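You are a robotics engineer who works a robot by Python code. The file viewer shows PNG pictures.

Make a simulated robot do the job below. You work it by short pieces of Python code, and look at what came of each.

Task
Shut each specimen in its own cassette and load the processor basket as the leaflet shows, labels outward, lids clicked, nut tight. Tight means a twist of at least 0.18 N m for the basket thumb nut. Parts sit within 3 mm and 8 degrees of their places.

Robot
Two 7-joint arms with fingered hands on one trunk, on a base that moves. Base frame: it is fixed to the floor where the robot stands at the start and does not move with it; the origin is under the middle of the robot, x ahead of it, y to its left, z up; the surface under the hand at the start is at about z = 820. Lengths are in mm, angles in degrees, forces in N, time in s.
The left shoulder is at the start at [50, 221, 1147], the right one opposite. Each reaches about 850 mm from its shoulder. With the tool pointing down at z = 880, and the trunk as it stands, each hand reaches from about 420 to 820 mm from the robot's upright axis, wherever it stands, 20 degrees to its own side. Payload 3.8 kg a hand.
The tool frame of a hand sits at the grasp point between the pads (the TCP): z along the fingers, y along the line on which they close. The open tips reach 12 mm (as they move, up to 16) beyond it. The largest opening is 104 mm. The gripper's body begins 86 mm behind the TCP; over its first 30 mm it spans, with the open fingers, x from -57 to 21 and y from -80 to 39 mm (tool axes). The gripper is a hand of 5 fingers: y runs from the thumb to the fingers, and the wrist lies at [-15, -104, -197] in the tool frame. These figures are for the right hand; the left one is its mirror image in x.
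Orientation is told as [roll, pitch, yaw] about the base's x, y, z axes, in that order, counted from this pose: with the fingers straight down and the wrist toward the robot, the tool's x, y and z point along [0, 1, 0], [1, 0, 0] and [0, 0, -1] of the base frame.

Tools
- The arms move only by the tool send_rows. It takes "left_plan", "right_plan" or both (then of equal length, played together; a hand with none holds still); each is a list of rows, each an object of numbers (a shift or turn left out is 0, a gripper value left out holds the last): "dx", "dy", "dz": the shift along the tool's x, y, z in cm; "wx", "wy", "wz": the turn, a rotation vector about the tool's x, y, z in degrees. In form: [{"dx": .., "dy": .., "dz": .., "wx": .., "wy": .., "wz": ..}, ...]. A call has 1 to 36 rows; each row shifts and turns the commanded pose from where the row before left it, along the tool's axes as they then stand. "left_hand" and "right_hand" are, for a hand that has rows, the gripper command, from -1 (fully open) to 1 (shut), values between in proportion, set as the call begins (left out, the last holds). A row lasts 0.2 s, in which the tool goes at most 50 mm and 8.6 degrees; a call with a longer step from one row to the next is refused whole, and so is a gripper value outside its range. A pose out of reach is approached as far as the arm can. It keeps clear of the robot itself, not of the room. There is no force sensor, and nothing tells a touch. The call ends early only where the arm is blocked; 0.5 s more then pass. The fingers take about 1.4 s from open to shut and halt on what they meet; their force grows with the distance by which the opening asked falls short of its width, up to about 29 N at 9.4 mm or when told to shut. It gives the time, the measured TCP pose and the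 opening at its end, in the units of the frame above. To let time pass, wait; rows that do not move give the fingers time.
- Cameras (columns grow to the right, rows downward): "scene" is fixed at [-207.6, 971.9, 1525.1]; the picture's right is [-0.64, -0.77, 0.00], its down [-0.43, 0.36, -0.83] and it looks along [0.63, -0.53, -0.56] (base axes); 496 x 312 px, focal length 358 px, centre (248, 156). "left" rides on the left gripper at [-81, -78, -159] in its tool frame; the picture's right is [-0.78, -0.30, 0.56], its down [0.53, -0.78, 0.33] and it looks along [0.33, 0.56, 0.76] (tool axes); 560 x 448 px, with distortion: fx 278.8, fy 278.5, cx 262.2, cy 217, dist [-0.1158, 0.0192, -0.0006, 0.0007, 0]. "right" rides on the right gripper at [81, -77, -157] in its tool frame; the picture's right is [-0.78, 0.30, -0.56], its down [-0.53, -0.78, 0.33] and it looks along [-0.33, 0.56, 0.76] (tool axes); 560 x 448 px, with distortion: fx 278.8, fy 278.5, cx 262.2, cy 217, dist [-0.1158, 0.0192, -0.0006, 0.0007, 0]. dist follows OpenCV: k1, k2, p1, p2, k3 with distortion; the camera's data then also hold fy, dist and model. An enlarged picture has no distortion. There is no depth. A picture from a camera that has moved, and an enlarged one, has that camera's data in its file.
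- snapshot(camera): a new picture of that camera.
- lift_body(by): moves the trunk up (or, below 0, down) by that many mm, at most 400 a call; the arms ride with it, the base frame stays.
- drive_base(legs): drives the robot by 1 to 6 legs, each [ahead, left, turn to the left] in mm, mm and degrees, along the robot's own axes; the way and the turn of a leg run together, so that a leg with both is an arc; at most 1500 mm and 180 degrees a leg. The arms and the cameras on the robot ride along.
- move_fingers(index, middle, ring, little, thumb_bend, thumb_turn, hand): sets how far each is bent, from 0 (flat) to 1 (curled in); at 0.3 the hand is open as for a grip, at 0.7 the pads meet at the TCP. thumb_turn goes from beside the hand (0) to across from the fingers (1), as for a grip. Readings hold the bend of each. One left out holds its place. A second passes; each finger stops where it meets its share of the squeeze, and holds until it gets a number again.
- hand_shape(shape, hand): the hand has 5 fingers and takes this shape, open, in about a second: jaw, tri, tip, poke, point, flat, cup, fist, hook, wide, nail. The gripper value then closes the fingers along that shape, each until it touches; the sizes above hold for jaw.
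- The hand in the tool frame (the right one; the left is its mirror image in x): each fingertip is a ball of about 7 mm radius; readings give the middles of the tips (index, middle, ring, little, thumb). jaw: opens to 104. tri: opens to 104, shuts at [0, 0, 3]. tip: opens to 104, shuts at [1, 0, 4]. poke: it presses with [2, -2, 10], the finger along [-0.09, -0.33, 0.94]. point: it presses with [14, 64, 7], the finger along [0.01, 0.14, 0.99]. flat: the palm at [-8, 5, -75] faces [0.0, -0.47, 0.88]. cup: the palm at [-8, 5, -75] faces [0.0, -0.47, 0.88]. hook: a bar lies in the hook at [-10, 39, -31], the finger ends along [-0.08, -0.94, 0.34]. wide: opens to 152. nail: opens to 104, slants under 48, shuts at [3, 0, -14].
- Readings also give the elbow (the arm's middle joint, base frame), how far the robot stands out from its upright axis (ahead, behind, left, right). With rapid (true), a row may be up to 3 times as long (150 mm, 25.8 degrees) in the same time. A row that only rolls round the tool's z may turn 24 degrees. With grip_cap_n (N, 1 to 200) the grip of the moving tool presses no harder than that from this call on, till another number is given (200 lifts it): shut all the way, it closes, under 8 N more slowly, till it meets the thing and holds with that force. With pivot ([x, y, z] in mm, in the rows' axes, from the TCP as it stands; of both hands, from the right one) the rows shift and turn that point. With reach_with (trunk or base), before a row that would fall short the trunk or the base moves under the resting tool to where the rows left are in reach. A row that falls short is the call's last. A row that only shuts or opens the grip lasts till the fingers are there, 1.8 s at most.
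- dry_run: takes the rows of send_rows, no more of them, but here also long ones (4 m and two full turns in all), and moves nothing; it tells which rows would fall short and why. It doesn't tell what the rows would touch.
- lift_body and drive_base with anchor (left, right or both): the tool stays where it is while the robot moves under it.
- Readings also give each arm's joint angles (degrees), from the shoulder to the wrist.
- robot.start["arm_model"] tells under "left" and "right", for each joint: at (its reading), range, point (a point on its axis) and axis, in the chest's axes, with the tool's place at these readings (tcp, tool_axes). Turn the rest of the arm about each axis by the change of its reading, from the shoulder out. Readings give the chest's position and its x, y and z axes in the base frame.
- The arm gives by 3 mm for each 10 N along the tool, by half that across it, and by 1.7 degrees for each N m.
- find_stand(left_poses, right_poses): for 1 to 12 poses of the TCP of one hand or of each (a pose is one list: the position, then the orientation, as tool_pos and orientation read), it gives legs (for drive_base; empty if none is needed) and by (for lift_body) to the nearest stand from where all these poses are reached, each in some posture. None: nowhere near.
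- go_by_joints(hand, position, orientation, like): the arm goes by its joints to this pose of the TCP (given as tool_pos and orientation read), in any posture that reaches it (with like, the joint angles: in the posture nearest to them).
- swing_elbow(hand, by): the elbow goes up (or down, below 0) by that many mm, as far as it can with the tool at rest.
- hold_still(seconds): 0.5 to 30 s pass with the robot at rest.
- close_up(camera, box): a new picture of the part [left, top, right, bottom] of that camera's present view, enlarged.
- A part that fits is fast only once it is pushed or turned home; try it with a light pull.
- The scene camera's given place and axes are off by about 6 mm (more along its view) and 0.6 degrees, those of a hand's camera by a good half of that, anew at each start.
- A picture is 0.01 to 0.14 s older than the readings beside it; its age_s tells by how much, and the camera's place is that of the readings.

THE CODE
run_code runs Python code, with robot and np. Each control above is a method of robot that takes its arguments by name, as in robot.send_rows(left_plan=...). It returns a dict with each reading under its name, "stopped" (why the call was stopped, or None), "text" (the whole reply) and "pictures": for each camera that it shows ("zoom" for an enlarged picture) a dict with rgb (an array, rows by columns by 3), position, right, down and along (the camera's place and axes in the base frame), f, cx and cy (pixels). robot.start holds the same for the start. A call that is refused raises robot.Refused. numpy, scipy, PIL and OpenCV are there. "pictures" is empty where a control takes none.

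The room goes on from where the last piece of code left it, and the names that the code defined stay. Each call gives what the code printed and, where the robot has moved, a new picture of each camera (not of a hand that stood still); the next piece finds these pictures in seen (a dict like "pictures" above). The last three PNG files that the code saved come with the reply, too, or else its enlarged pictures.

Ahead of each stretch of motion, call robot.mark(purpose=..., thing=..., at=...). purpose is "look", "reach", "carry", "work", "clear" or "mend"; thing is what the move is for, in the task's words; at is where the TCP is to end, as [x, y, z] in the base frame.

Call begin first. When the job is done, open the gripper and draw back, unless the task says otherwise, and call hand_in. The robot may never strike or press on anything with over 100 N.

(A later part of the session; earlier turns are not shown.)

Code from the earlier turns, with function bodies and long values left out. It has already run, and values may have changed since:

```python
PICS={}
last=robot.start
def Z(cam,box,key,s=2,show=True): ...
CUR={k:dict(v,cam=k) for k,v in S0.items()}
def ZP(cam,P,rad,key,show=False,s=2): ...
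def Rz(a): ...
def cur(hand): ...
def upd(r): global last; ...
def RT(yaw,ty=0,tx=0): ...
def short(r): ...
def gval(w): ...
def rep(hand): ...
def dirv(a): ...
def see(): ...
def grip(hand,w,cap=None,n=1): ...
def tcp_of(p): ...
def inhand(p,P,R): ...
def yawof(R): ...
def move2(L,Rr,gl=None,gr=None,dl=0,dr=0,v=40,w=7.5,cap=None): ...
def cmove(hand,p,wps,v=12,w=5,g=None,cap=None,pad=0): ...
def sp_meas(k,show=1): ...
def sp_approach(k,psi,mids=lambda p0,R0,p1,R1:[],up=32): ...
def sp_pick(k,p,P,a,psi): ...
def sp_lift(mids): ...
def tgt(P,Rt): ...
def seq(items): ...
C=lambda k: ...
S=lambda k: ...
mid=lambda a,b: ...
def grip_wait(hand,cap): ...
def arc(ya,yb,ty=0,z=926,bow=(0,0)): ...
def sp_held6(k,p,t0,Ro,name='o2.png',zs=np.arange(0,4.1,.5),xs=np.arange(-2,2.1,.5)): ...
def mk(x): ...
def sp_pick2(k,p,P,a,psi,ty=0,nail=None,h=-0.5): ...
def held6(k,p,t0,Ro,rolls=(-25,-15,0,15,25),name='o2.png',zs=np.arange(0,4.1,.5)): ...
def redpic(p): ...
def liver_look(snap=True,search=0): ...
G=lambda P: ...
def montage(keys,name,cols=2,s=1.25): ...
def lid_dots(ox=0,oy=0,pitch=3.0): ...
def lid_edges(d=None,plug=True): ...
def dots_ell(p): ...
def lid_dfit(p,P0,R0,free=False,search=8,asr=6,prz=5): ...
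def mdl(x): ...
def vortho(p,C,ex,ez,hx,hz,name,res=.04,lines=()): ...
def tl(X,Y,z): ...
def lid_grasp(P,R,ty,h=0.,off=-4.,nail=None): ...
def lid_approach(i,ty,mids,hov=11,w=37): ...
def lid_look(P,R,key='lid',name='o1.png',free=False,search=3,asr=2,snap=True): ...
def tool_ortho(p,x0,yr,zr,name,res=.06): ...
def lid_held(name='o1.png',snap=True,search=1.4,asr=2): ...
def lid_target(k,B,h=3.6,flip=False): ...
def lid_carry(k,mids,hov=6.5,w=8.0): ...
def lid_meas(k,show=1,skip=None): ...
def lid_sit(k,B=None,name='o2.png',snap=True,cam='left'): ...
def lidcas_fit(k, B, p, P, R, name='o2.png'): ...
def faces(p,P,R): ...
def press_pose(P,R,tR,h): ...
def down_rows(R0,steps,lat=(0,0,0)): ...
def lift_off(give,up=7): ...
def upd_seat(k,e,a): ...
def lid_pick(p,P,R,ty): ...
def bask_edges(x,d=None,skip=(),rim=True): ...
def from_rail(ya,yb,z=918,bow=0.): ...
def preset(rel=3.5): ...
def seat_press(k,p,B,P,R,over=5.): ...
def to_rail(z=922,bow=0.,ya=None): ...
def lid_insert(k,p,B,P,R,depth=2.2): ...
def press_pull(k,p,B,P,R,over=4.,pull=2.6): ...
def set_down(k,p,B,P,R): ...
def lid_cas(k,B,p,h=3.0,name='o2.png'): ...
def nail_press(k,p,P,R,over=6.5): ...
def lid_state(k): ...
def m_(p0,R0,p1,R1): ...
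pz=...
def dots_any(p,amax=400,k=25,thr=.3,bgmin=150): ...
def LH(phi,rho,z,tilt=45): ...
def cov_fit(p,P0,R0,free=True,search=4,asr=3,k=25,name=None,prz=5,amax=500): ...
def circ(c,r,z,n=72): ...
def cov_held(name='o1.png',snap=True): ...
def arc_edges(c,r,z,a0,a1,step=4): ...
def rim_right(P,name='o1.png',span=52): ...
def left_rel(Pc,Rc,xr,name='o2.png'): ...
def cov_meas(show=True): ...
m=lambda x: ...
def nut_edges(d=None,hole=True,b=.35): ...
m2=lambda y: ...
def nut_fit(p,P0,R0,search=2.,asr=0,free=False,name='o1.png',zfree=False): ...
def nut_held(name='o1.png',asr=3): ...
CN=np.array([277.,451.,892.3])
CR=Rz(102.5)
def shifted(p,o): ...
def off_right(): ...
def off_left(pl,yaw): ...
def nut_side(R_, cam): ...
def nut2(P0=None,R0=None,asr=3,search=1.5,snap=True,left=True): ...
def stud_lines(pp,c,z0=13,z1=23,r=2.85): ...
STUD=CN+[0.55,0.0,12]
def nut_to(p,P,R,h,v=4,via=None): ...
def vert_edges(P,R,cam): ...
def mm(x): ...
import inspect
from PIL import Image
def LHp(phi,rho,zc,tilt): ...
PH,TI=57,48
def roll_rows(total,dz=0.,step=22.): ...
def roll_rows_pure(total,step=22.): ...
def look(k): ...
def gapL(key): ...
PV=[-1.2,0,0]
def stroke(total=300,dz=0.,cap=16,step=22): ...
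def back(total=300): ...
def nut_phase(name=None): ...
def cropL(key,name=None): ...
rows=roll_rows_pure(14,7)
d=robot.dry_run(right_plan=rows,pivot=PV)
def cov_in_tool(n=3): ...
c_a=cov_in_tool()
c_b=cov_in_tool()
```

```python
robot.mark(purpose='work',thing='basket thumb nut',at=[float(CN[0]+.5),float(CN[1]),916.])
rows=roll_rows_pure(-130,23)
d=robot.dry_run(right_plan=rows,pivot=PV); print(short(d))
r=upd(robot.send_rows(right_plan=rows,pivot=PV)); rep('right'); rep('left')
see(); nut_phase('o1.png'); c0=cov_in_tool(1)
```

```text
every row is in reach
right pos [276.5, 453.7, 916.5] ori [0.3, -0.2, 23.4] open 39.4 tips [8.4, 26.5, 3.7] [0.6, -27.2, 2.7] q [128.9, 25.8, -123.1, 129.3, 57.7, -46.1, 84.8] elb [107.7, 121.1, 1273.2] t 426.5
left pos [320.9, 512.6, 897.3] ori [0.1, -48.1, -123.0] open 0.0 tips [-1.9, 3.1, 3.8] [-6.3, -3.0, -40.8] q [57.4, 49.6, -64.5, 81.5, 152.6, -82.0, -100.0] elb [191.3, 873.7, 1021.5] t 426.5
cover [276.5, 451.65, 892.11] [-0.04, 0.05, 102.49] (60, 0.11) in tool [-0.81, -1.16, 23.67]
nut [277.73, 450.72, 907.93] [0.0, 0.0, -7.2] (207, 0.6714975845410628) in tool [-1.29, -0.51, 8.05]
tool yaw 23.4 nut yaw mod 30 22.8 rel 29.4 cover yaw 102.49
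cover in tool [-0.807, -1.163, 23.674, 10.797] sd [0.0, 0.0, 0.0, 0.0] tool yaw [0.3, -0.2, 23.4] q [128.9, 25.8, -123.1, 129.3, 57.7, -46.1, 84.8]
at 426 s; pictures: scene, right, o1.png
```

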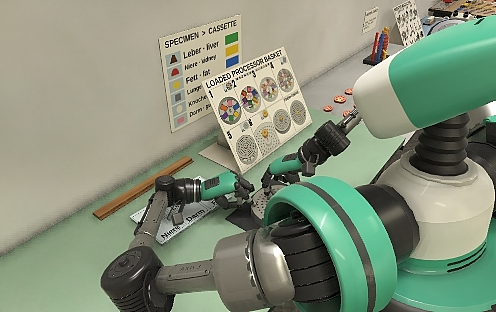

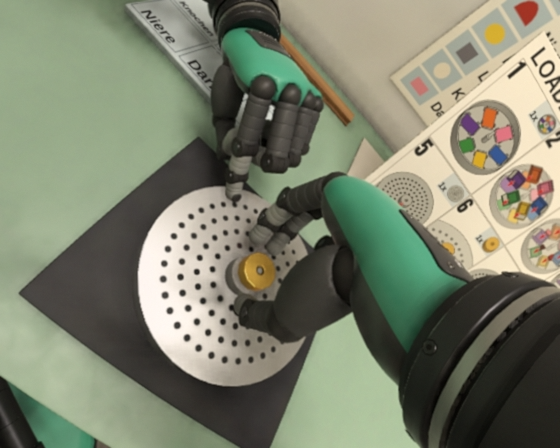

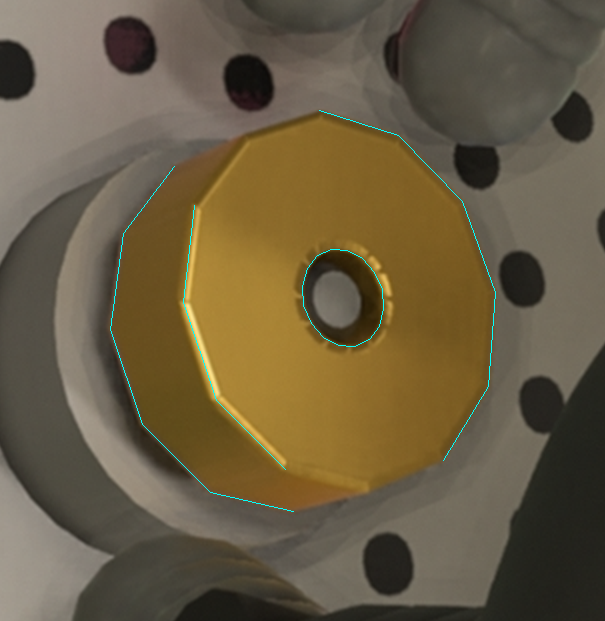

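```python
stroke(36,cap=30,step=9)
look(15); nut_phase('o1.png'); c1=cov_in_tool(1); print(last['right_fingertips']); print('tool turned rel. cover',(c0[3]-c1[3]))
```

```text
right pos [277.8, 454.9, 916.0] ori [0.4, 0.1, -12.7] open 15.1 tips [10.9, 10.3, 2.9] [-5.8, -16.0, 1.0] q [126.9, 14.1, -116.9, 125.6, 65.9, -72.1, 118.1] elb [139.6, 173.9, 1273.2] t 429.2
left pos [320.9, 513.1, 897.2] ori [0.2, -48.1, -123.1] open 0.0 tips [-2.0, 3.8, 3.4] [-6.3, -3.0, -40.8] q [57.5, 49.9, -64.3, 82.0, 152.7, -81.9, -99.8] elb [188.4, 872.0, 1021.3] t 429.2
cover [276.64, 451.84, 892.54] [0.03, 0.16, 102.41] (58, 0.15) in tool [-2.96, -0.14, 22.93]
cover [276.64, 451.84, 892.54] [0.03, 0.16, 102.41] (58, 0.15) in tool [-2.96, -0.14, 22.92]
nut [277.75, 450.69, 907.93] [0.0, 0.0, -8.9] (212, 0.6179245283018868) in tool [-3.01, 0.68, 7.29]
tool yaw -12.7 nut yaw mod 30 21.1 rel 3.8 cover yaw 102.41
cover in tool [-2.961, -0.137, 22.924, -25.061] sd [0.0, 0.0, 0.0, 0.0] tool yaw [0.4, 0.1, -12.7] q [126.9, 14.1, -116.9, 125.6, 65.9, -72.1, 118.1]
[[10.9, 10.3, 2.9], [-10.1, 16.2, 4.3], [-25.4, -4.9, -65.3], [-36.7, -5.8, -70.2], [-5.8, -16.0, 1.0]]
tool turned rel. cover 35.85849852797264
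at 429 s; pictures: scene, right, l1.png, r1.png, o1.png
```

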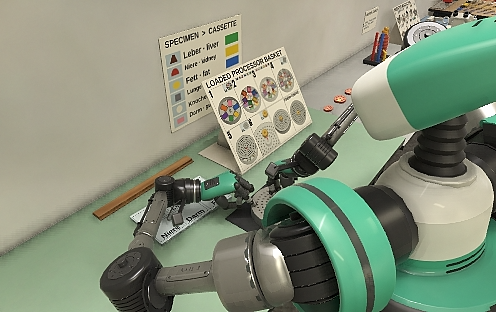

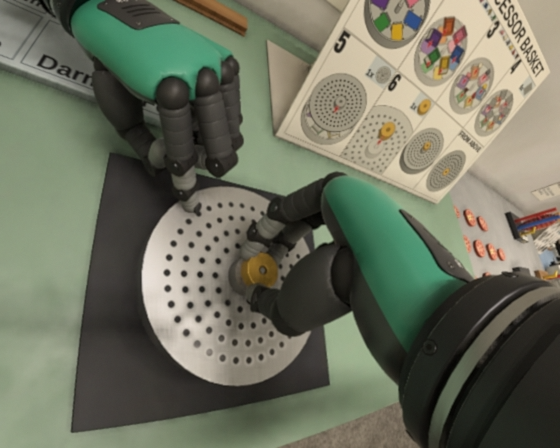

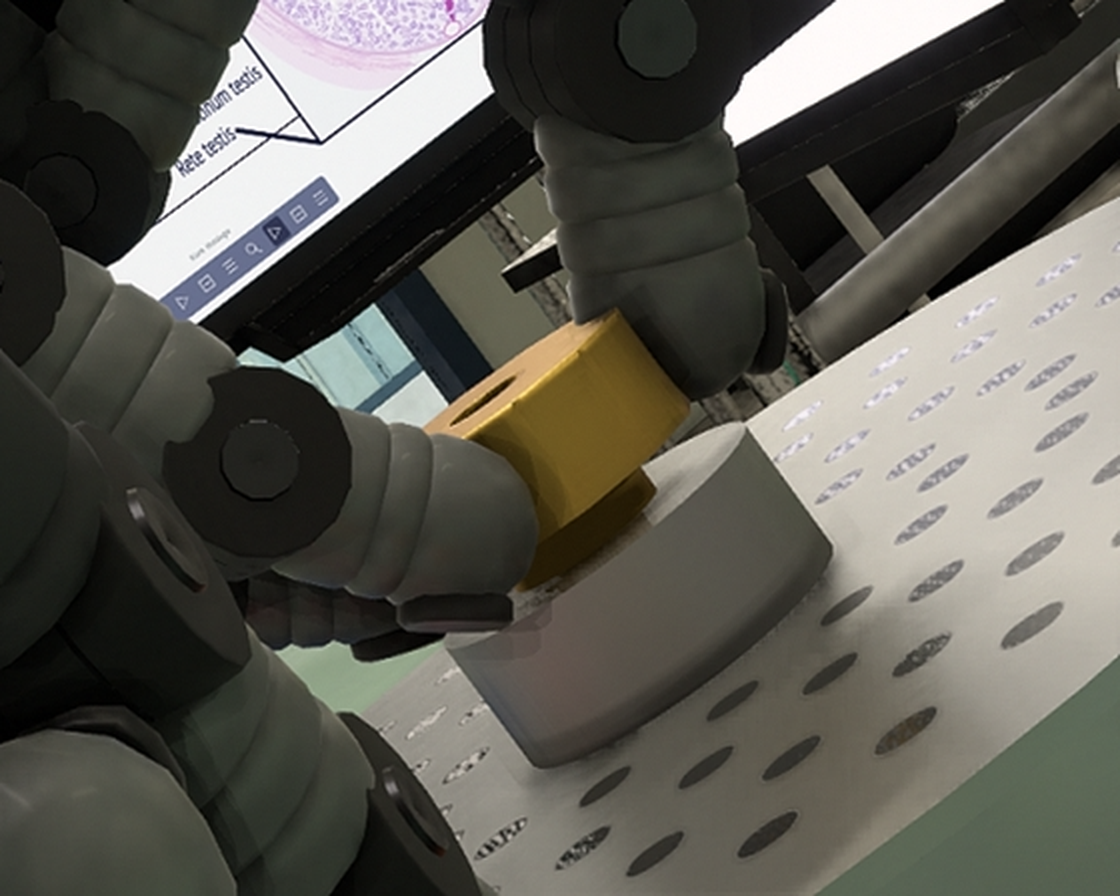

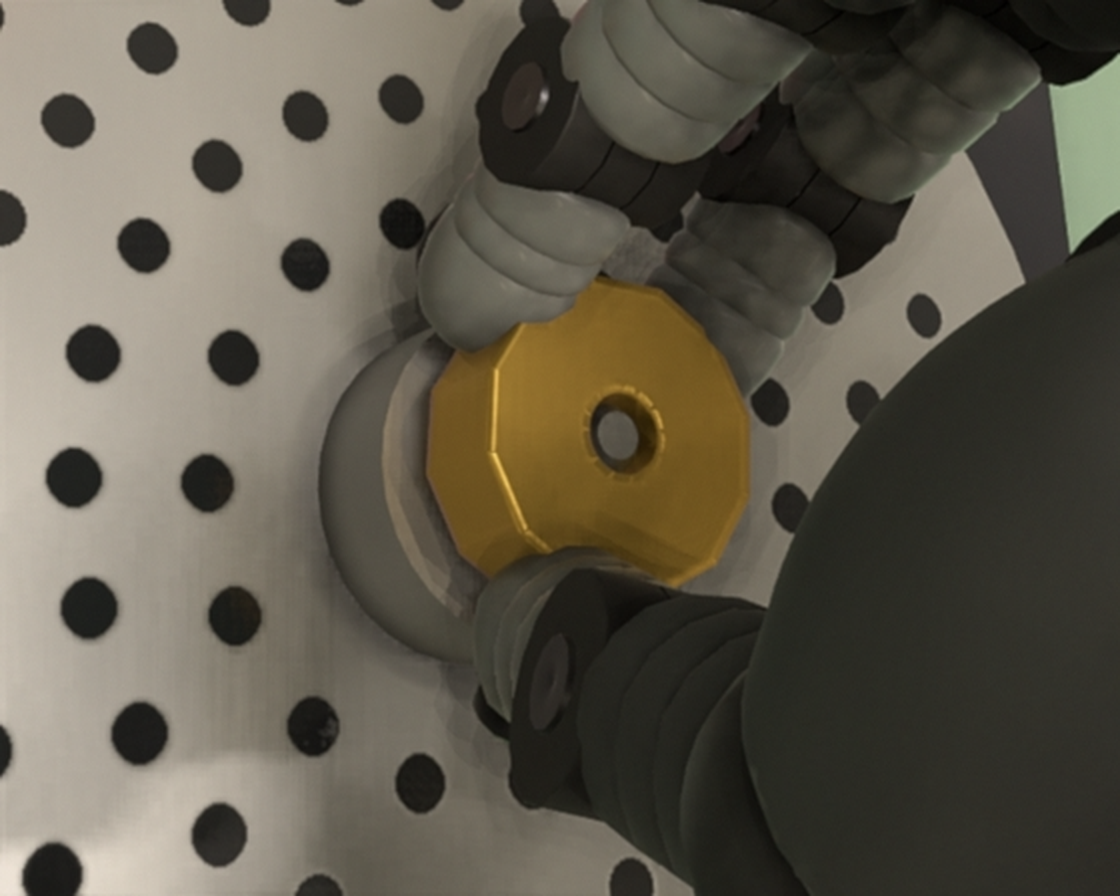

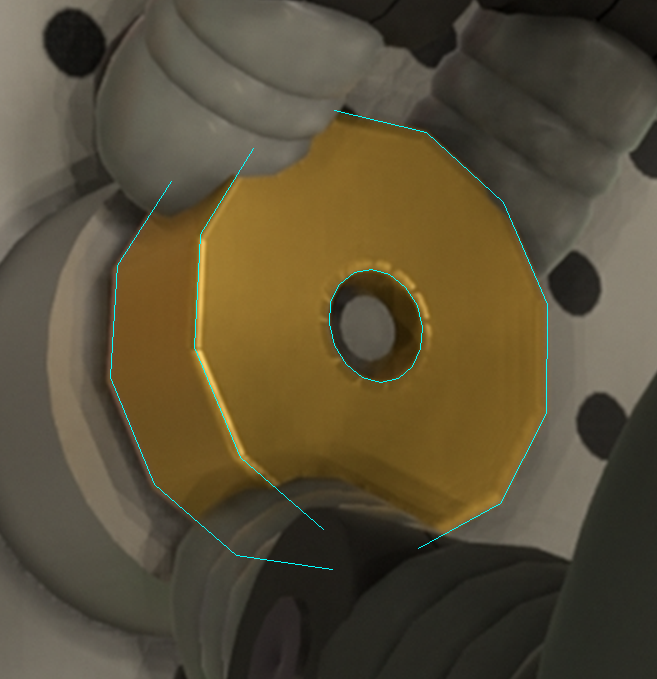

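```python
PICS['nut_h15']=PICS['nut_h']
r=upd(robot.send_rows(right_plan=roll_rows_pure(12,6),pivot=PV)); rep('right'); rep('left')
look(16); nut_phase('o1.png'); c2=cov_in_tool(1); print(last['right_fingertips']); print('tool turned rel. cover',(c1[3]-c2[3]))
```

```text
right pos [277.7, 455.4, 916.9] ori [0.4, 0.1, -23.8] open 14.8 tips [9.3, 9.9, 3.3] [-5.2, -17.3, 1.7] q [125.6, 10.4, -115.0, 122.1, 70.9, -79.0, 126.1] elb [151.2, 195.1, 1268.7] t 430.3
left pos [320.7, 513.0, 895.7] ori [0.2, -48.2, -123.1] open 0.0 tips [-2.0, 3.8, 3.4] [-6.3, -3.0, -40.8] q [57.5, 49.9, -64.3, 82.0, 152.7, -81.9, -99.8] elb [188.4, 872.0, 1021.3] t 430.3
cover [275.94, 453.01, 891.64] [0.09, 0.08, 102.46] (59, 0.15) in tool [-4.24, -0.19, 23.41]
cover [275.94, 453.01, 891.64] [0.09, 0.08, 102.46] (59, 0.15) in tool [-4.24, -0.19, 23.41]
nut [277.79, 450.66, 907.93] [0.0, 0.0, -15.4] (207, 0.6086956521739131) in tool [-4.16, 0.64, 7.78]
tool yaw -23.8 nut yaw mod 30 14.6 rel 8.4 cover yaw 102.46
cover in tool [-4.236, -0.19, 23.412, -36.337] sd [0.0, 0.0, 0.0, 0.0] tool yaw [0.4, 0.1, -23.8] q [125.6, 10.4, -115.0, 122.1, 70.9, -79.0, 126.1]
[[9.3, 9.9, 3.3], [-10.1, 16.2, 4.3], [-24.9, -3.7, -66.5], [-37.6, -6.0, -70.8], [-5.2, -17.3, 1.7]]
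tool turned rel. cover 11.275563839469985
at 430 s; pictures: scene, right, l1.png, r1.png, o1.png
```

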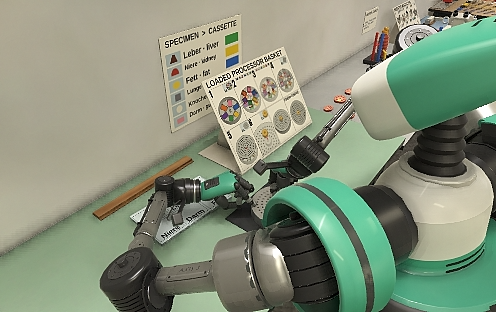

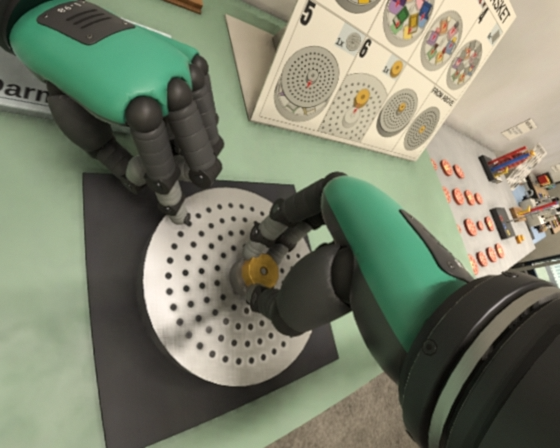

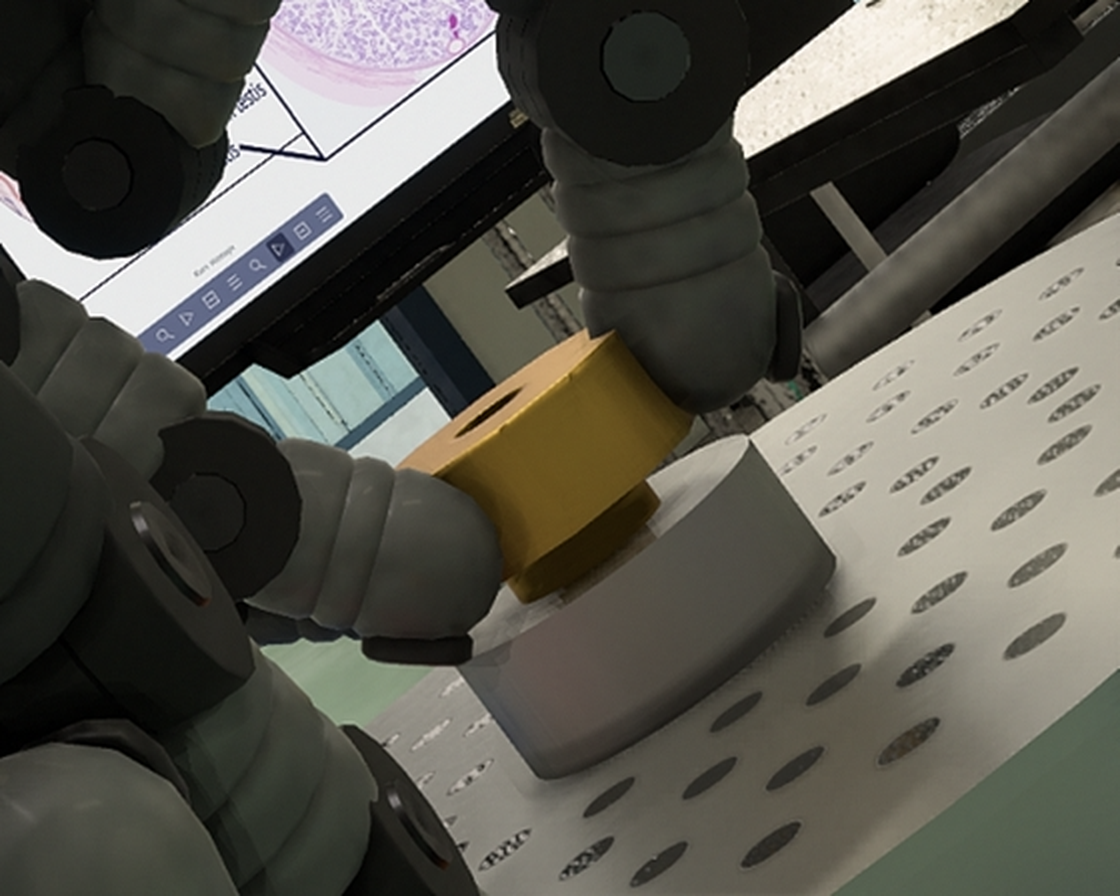

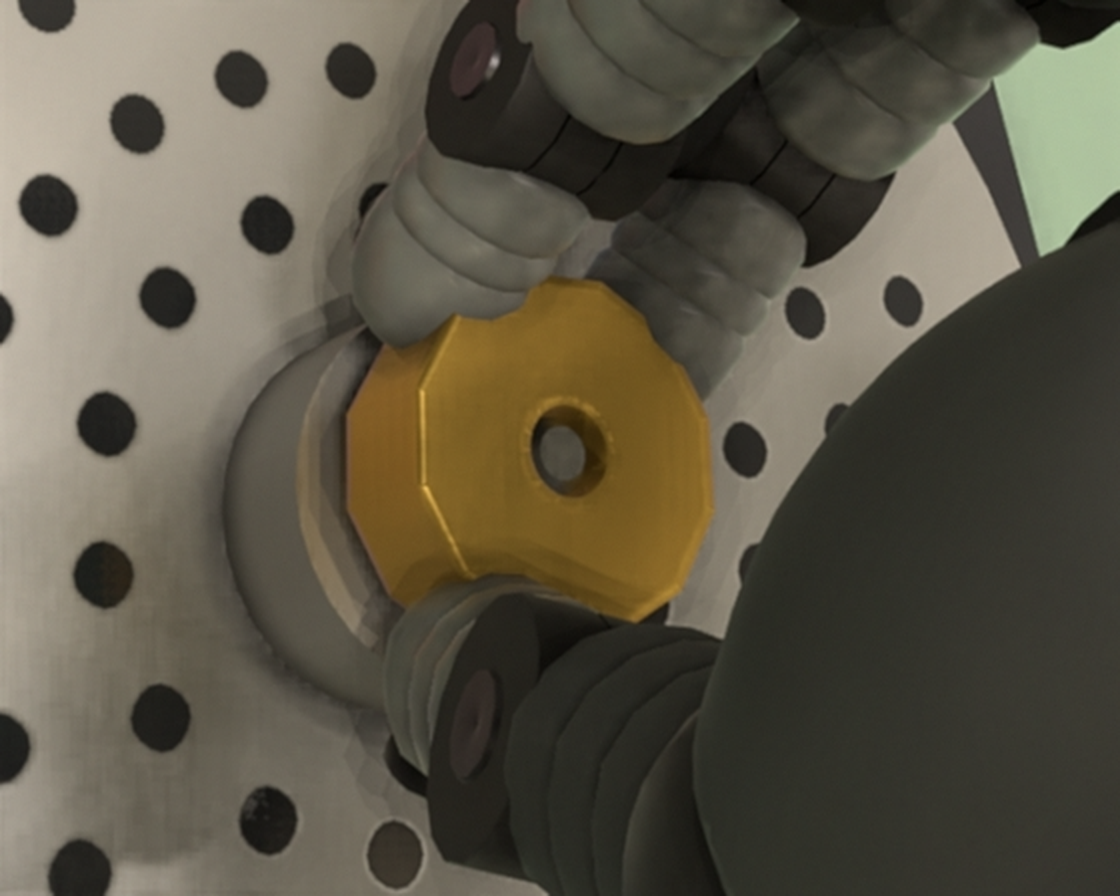

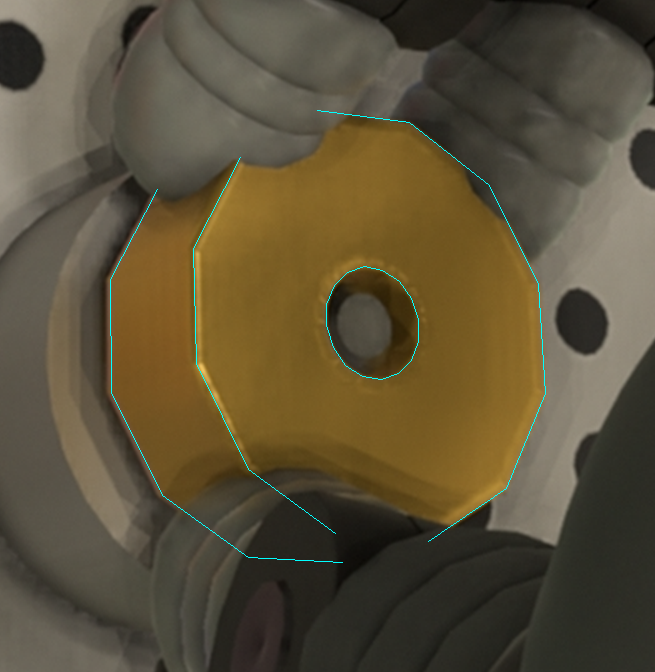

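```python
r=upd(robot.send_rows(right_plan=roll_rows_pure(14,7),pivot=PV)); rep('right'); rep('left')
look(17); nut_phase('o1.png'); c3=cov_in_tool(1); print(last['right_fingertips']); print('tool turned rel. cover',(c2[3]-c3[3]))
```

```text
right pos [279.8, 450.7, 915.6] ori [0.1, 0.0, -38.9] open 6.3 tips [5.2, -1.0, 0.0] [21.8, 16.7, -12.9] q [123.8, 5.9, -114.1, 116.5, 77.6, -86.3, 136.4] elb [154.7, 216.6, 1264.0] t 431.4
left pos [323.2, 514.1, 896.3] ori [0.2, -48.0, -123.0] open 0.0 tips [-1.9, -1.5, 3.8] [-6.3, -3.0, -40.8] q [57.4, 49.7, -64.5, 81.3, 152.5, -82.2, -100.0] elb [190.9, 870.5, 1020.6] t 431.4
nut [276.6, 451.59, 907.93] [0.0, 0.0, 2.8] (89, 0.5056179775280899) in tool [-5.52, -5.23, 7.45]
tool yaw -38.9 nut yaw mod 30 2.8 rel 11.7 cover yaw 104.5
cover in tool [-5.078, -4.803, 20.511, -53.21] sd [0.0, 0.0, 0.0, 0.0] tool yaw [0.1, 0.0, -38.9] q [123.8, 5.9, -114.1, 116.5, 77.6, -86.3, 136.4]
[[5.2, -1.0, 0.0], [-8.3, 1.0, 0.4], [-24.9, -3.7, -66.5], [-38.7, -5.2, -70.6], [21.8, 16.7, -12.9]]
tool turned rel. cover 16.87349510960741
at 431 s; pictures: scene, right, l1.png, r1.png, o1.png
```

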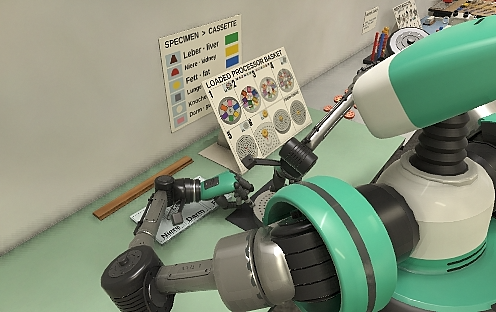

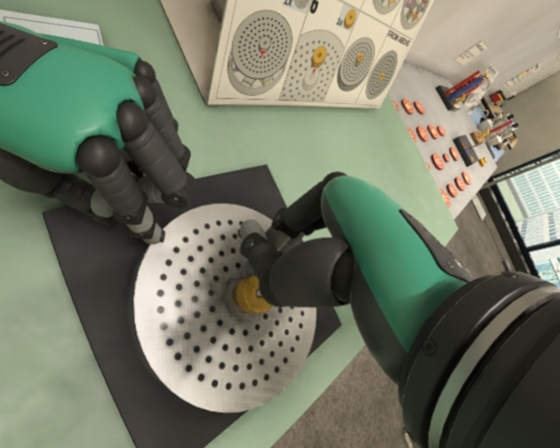

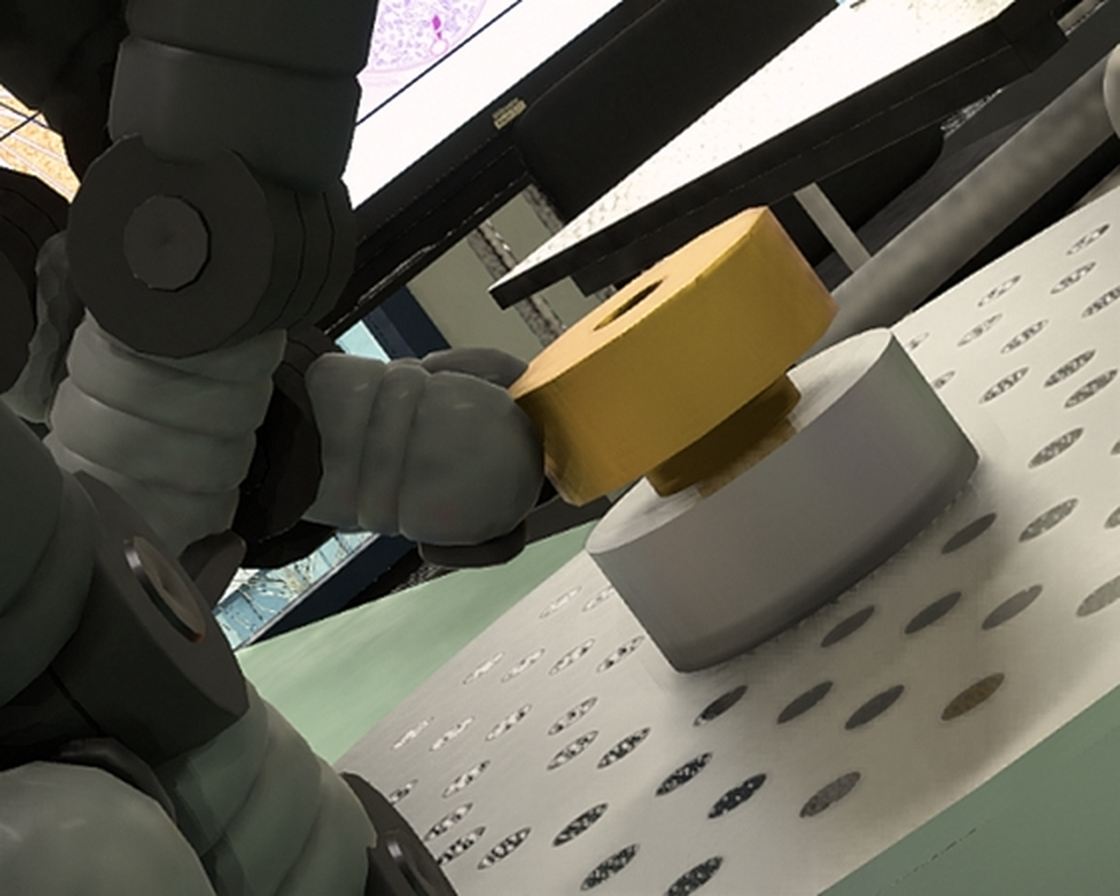

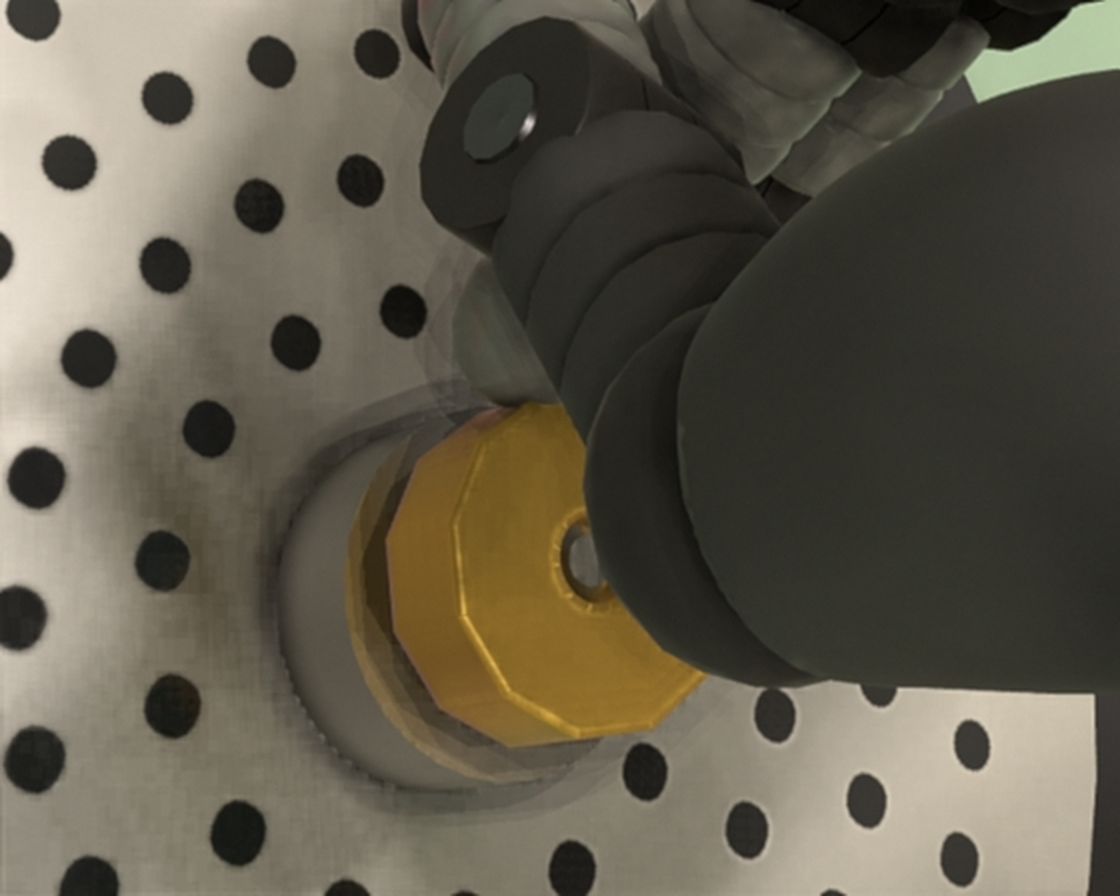

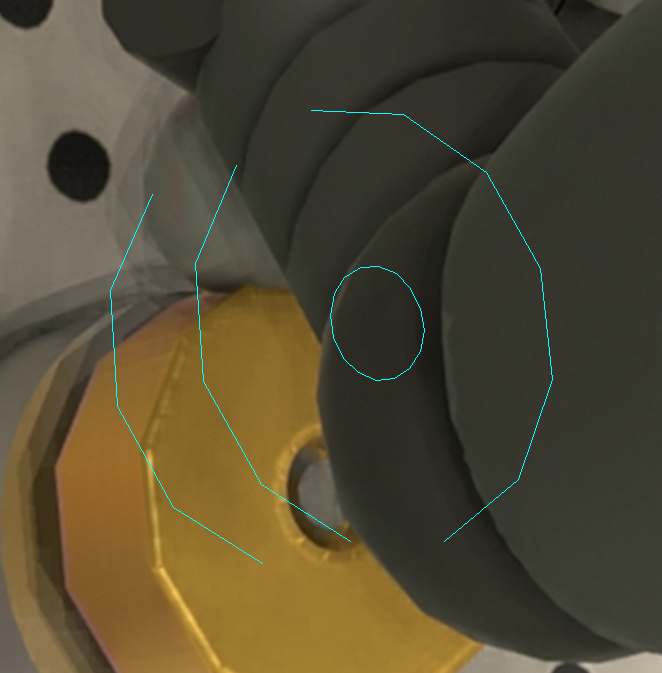

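```python
see()
Image.fromarray(CUR['left']['rgb']).resize((1120,896),Image.LANCZOS).save('v_left.png')
tp,tR=tcp_of(CUR['right'])
guess=tp+tR@np.array([-2,-17,23.5]); guess[2]=CN[2]; print('guess',guess)
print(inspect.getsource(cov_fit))
pz=ZP('right',guess,60,'cov_m')
best=[]
for y0 in (92,97,102,107,112):
    try:
        P,R,inf=cov_fit(pz,guess,Rz(y0),search=6,asr=3,k=29,amax=700,free=False); best.append((inf,P,R))
    except Exception as e: print(y0,e)
Image.fromarray(ZP('left',CN+71.5*dirv(PH)+[0,0,0],25,'Lfing')['rgb']).resize((1120,896),Image.LANCZOS).save('lf.png')
print(last['left_fingertips'],last['right_fingertips'],last['right_bend'])
```

```text
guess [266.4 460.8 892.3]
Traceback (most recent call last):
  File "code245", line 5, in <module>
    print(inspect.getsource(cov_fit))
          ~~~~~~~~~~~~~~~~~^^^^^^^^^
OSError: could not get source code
at 431 s; pictures: v_left.png
```

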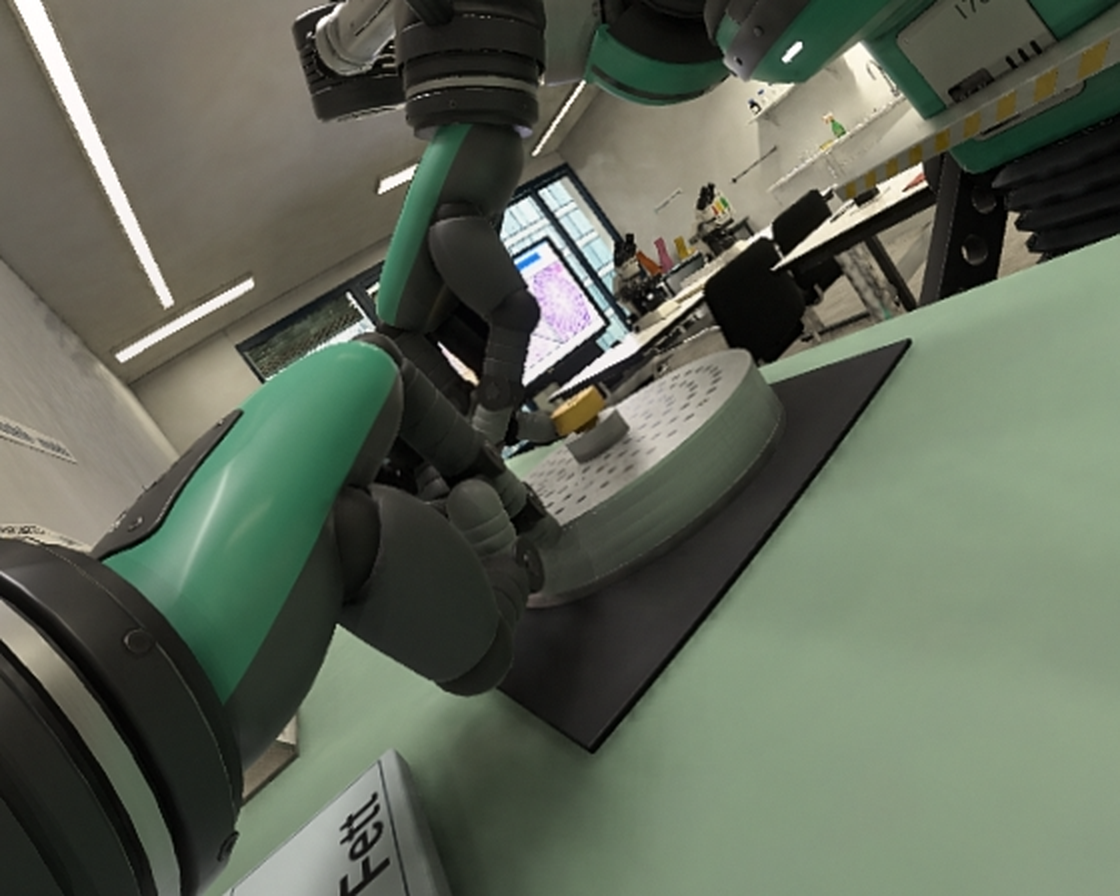

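```python
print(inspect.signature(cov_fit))
pz=ZP('right',guess,60,'cov_m')
best=[]
for y0 in (87,92,97,102,107,112,117):
    try:
        P,R,inf=cov_fit(pz,guess,Rz(y0),search=6,asr=3,k=29,amax=700,free=False); best.append((inf,P,R))
    except Exception as e: print(y0,e)
Image.fromarray(ZP('left',CN+71.5*dirv(PH)+[0,0,0],25,'Lfing')['rgb']).resize((1120,896),Image.LANCZOS).save('lf.png')
print(last['left_fingertips'],last['right_fingertips'],last['right_bend'])
```

```text
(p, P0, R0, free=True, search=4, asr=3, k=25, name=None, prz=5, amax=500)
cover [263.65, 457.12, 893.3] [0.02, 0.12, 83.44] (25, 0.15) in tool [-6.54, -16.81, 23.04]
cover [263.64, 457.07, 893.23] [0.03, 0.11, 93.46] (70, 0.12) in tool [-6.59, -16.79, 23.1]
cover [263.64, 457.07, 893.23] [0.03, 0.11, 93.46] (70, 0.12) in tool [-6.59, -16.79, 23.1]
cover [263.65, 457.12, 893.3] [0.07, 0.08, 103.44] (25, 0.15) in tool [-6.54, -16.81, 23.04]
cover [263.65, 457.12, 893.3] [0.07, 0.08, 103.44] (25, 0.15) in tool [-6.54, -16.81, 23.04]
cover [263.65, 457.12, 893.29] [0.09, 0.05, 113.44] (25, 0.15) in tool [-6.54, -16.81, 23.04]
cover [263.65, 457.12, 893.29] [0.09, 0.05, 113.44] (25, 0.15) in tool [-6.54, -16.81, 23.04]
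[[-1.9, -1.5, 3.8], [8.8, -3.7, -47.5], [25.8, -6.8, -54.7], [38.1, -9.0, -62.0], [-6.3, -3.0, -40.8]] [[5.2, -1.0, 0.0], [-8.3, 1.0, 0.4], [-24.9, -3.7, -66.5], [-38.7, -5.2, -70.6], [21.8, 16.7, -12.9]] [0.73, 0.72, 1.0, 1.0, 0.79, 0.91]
at 431 s; pictures: lf.png
```

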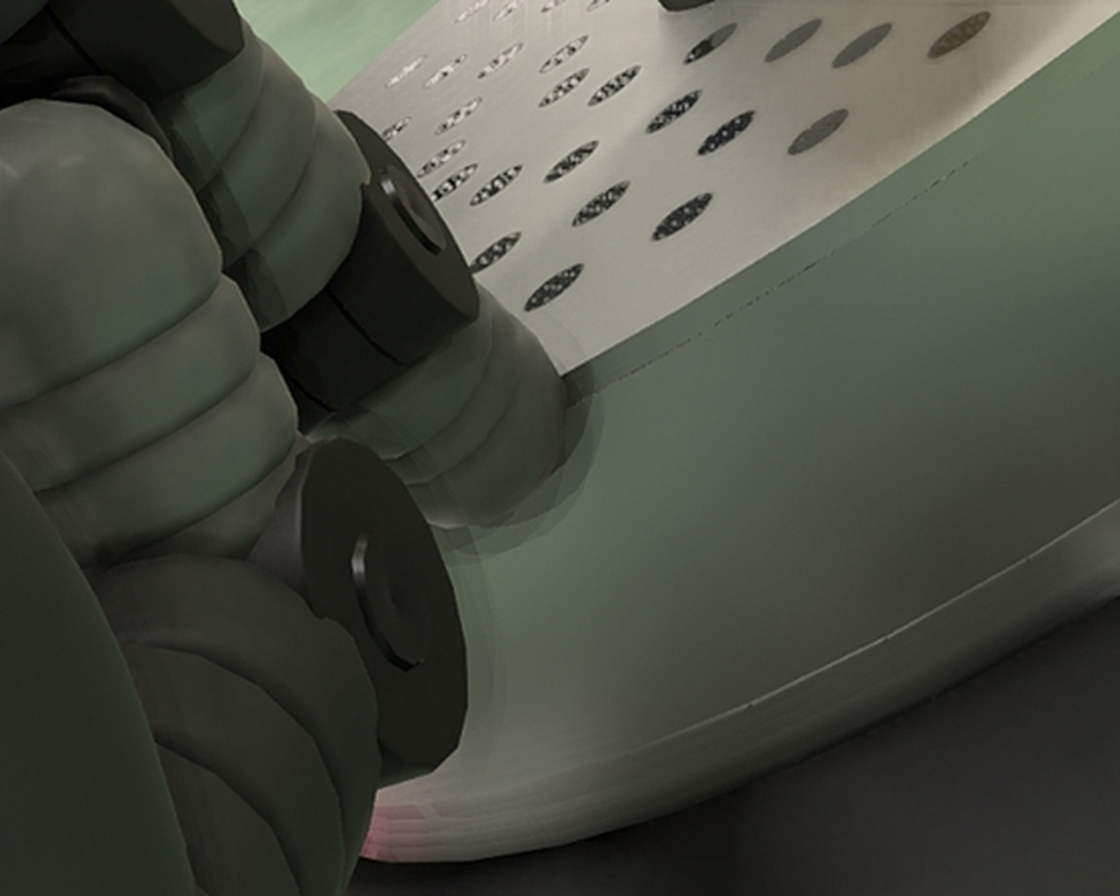

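```python
CN0=CN.copy(); STUD0=STUD.copy(); CR0=CR.copy()
pR,RR=cur('right'); pL,RL=cur('left')
robot.mark(purpose='mend',thing='basket thumb nut',at=[float(pR[0]),float(pR[1]),float(pR[2]+17)])
yv=RR[:,1]
Lh=LHp(PH,67,910,TI)
print(Lh[0],pL)
move2([(pL+[1.5,2.5,9],RL,6),(Lh[0],Lh[1],8)],[(pR+yv*1.5+[0,0,5],RR,5),(pR+yv*1.5+[0,0,17],RR,8)])
print(last['right_fingertips'])
see(); Image.fromarray(ZP('left',guess+[0,0,25],40,'Lm')['rgb']).resize((1120,896),Image.LANCZOS).save('l1.png')
pz=ZP('right',[264,457,892.3],60,'cov_m'); P,R,inf=cov_fit(pz,np.array([264,457,892.3]),Rz(93.5),search=4,asr=3,k=29,amax=700,free=False)
```

```text
[318.4 510.3 910.3] [323.2 514.1 896.3]
rows 4
left pos [316.1, 509.8, 909.4] ori [0.2, -47.9, -122.9] open 0.0 tips [-3.0, -2.6, 1.8] [-6.2, -4.0, -41.6] q [53.0, 49.4, -56.7, 85.2, 148.6, -81.9, -95.3] elb [182.2, 874.0, 1008.7] t 432.9
right pos [281.3, 451.3, 933.6] ori [0.2, -0.1, -38.9] open 0.0 tips [5.6, -6.6, 0.2] [18.9, 14.6, -9.7] q [125.7, 7.1, -112.0, 116.9, 79.8, -87.4, 134.6] elb [149.3, 208.7, 1269.1] t 432.9
[[5.6, -6.6, 0.2], [-10.0, -11.6, -5.5], [-24.9, -3.7, -66.5], [-37.2, -5.0, -71.1], [18.9, 14.6, -9.7]]
cover [262.54, 456.68, 891.67] [0.04, 0.12, 93.62] (77, 0.13) in tool [-7.37, -18.05, 41.09]
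at 433 s; pictures: scene, right, left, l1.png
```

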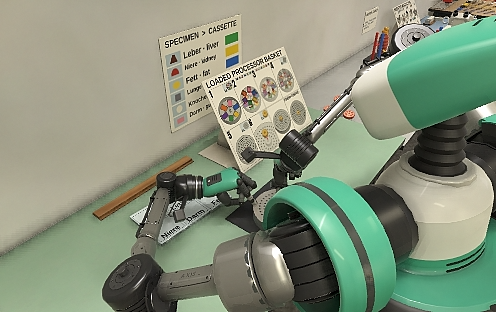

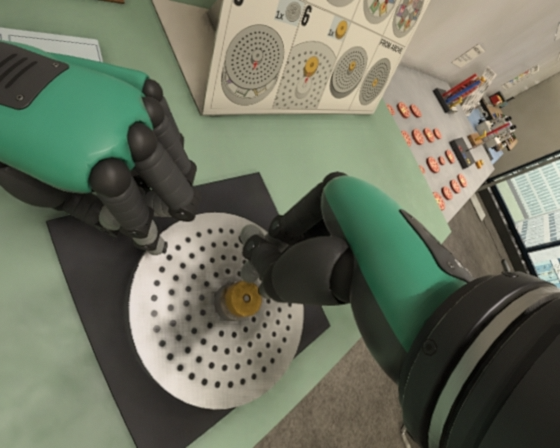

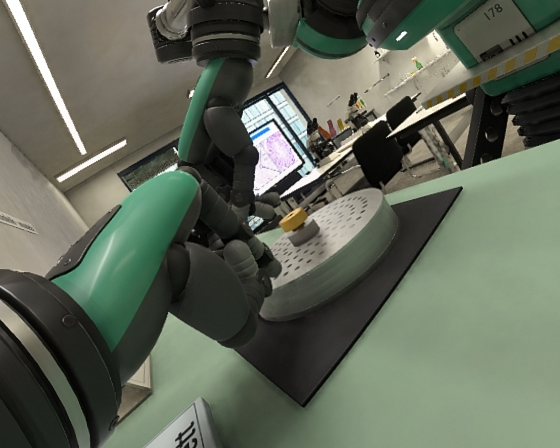

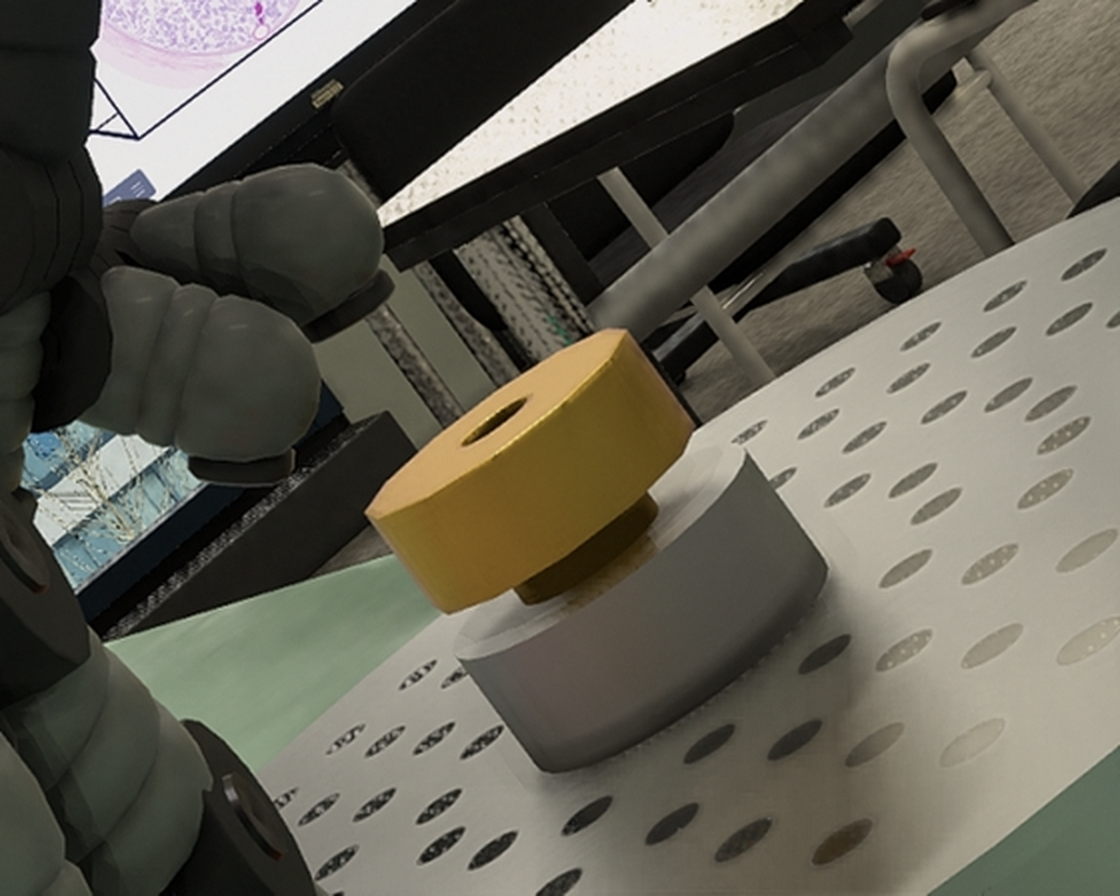

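```python
def state(Pg,yg,name='o1.png',gap=-0.3):
    upd(robot.snapshot(camera='right'))
    pz=ZP('right',Pg,58,'cov_h'); P,R,inf=cov_fit(pz,np.array(Pg,float),Rz(yg),search=4,asr=3,k=29,amax=700,free=False)
    t,Ro=inhand(pz,P,R); cy=yawof(R)
    pr=ZP('right',P+[0,0,22],22,'nut_h'); Pn,Rn=nut_fit(pr,P+[0.55,-0.2,12+3.93+gap],Rz(0),search=1.,asr=15,name=name)
    tn,_=inhand(pr,Pn,Rn); ny=yawof(Rn)
    print('nut-cover angle mod 30',round((ny-cy)%30,1),'nut rel. cover',np.round(Pn-P,2).tolist(),'cover yaw',round(cy,2),'cover-in-tool yaw',round(np.degrees(np.arctan2(Ro[1,0],Ro[0,0])),3),'tool',last['right_orientation'])
    return dict(P=P,cy=cy,Pn=Pn,ny=ny,t=t,tn=tn,ct=np.degrees(np.arctan2(Ro[1,0],Ro[0,0])),pic=pr)
S1=state([262.5,456.7,891.7],93.6)
print('before: ',(22.8-102.49)%30,(21.1-102.41)%30,(14.6-102.46)%30)
```

```text
cover [262.53, 456.69, 891.66] [0.05, 0.12, 93.62] (77, 0.13) in tool [-7.37, -18.06, 41.09]
nut [263.25, 456.37, 907.29] [0.0, 0.0, 4.6] (220, 0.5181818181818182) in tool [-7.16, -17.27, 25.46]
nut-cover angle mod 30 1.0 nut rel. cover [0.71, -0.32, 15.63] cover yaw 93.62 cover-in-tool yaw -42.517 tool [0.2, -0.1, -38.9]
before:  10.310000000000002 8.689999999999998 2.1400000000000006
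at 433 s; pictures: o1.png
```

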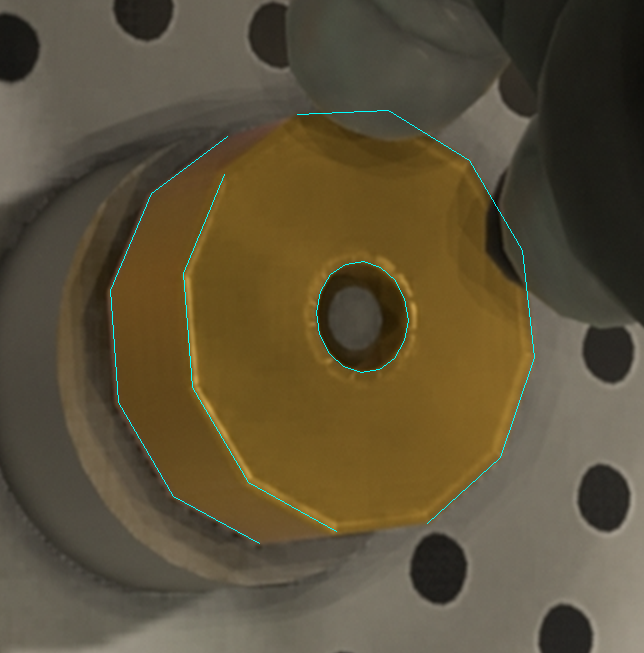

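```python
tp,tR=tcp_of(S1['pic'])
Rg=RT(-36,0,-3); mid=S1['Pn']+[0,0,5.1]; PVG=np.array([-1.2,0,2.2])
Pg=mid-Rg@PVG; print(Pg,tp)
robot.mark(purpose='mend',thing='basket thumb nut',at=[float(a) for a in Pg])
cmove('right',S1['pic'],[(np.array([Pg[0],Pg[1],tp[2]-1]),Rg,5)],v=5,g=gval(42),pad=1)
print(last['right_fingertips'])
S2=state(S1['P'],93.6)
```

```text
[263.9 457.4 914.6] [281.1 451.1 932.8]
rows 5
right pos [262.3, 458.3, 932.5] ori [0.0, -2.6, -36.1] open 39.6 tips [8.7, 27.6, 3.9] [-0.2, -28.8, 3.2] q [127.0, 4.9, -112.1, 120.5, 78.5, -88.1, 137.8] elb [150.8, 223.8, 1280.0] t 434.2
[[8.7, 27.6, 3.9], [-7.9, 27.4, 3.4], [-26.0, -7.1, -55.7], [-35.2, -8.0, -62.4], [-0.2, -28.8, 3.2]]
cover [261.37, 458.18, 893.37] [0.18, 0.12, 93.62] (68, 0.14) in tool [-0.71, -1.51, 39.43]
nut [262.17, 457.87, 909.0] [0.0, 0.0, 5.1] (233, 0.6866952789699571) in tool [-0.53, -0.0, 23.85]
nut-cover angle mod 30 1.4 nut rel. cover [0.79, -0.31, 15.63] cover yaw 93.62 cover-in-tool yaw -39.756 tool [0.0, -2.6, -36.1]
at 434 s; pictures: scene, right, o1.png
```

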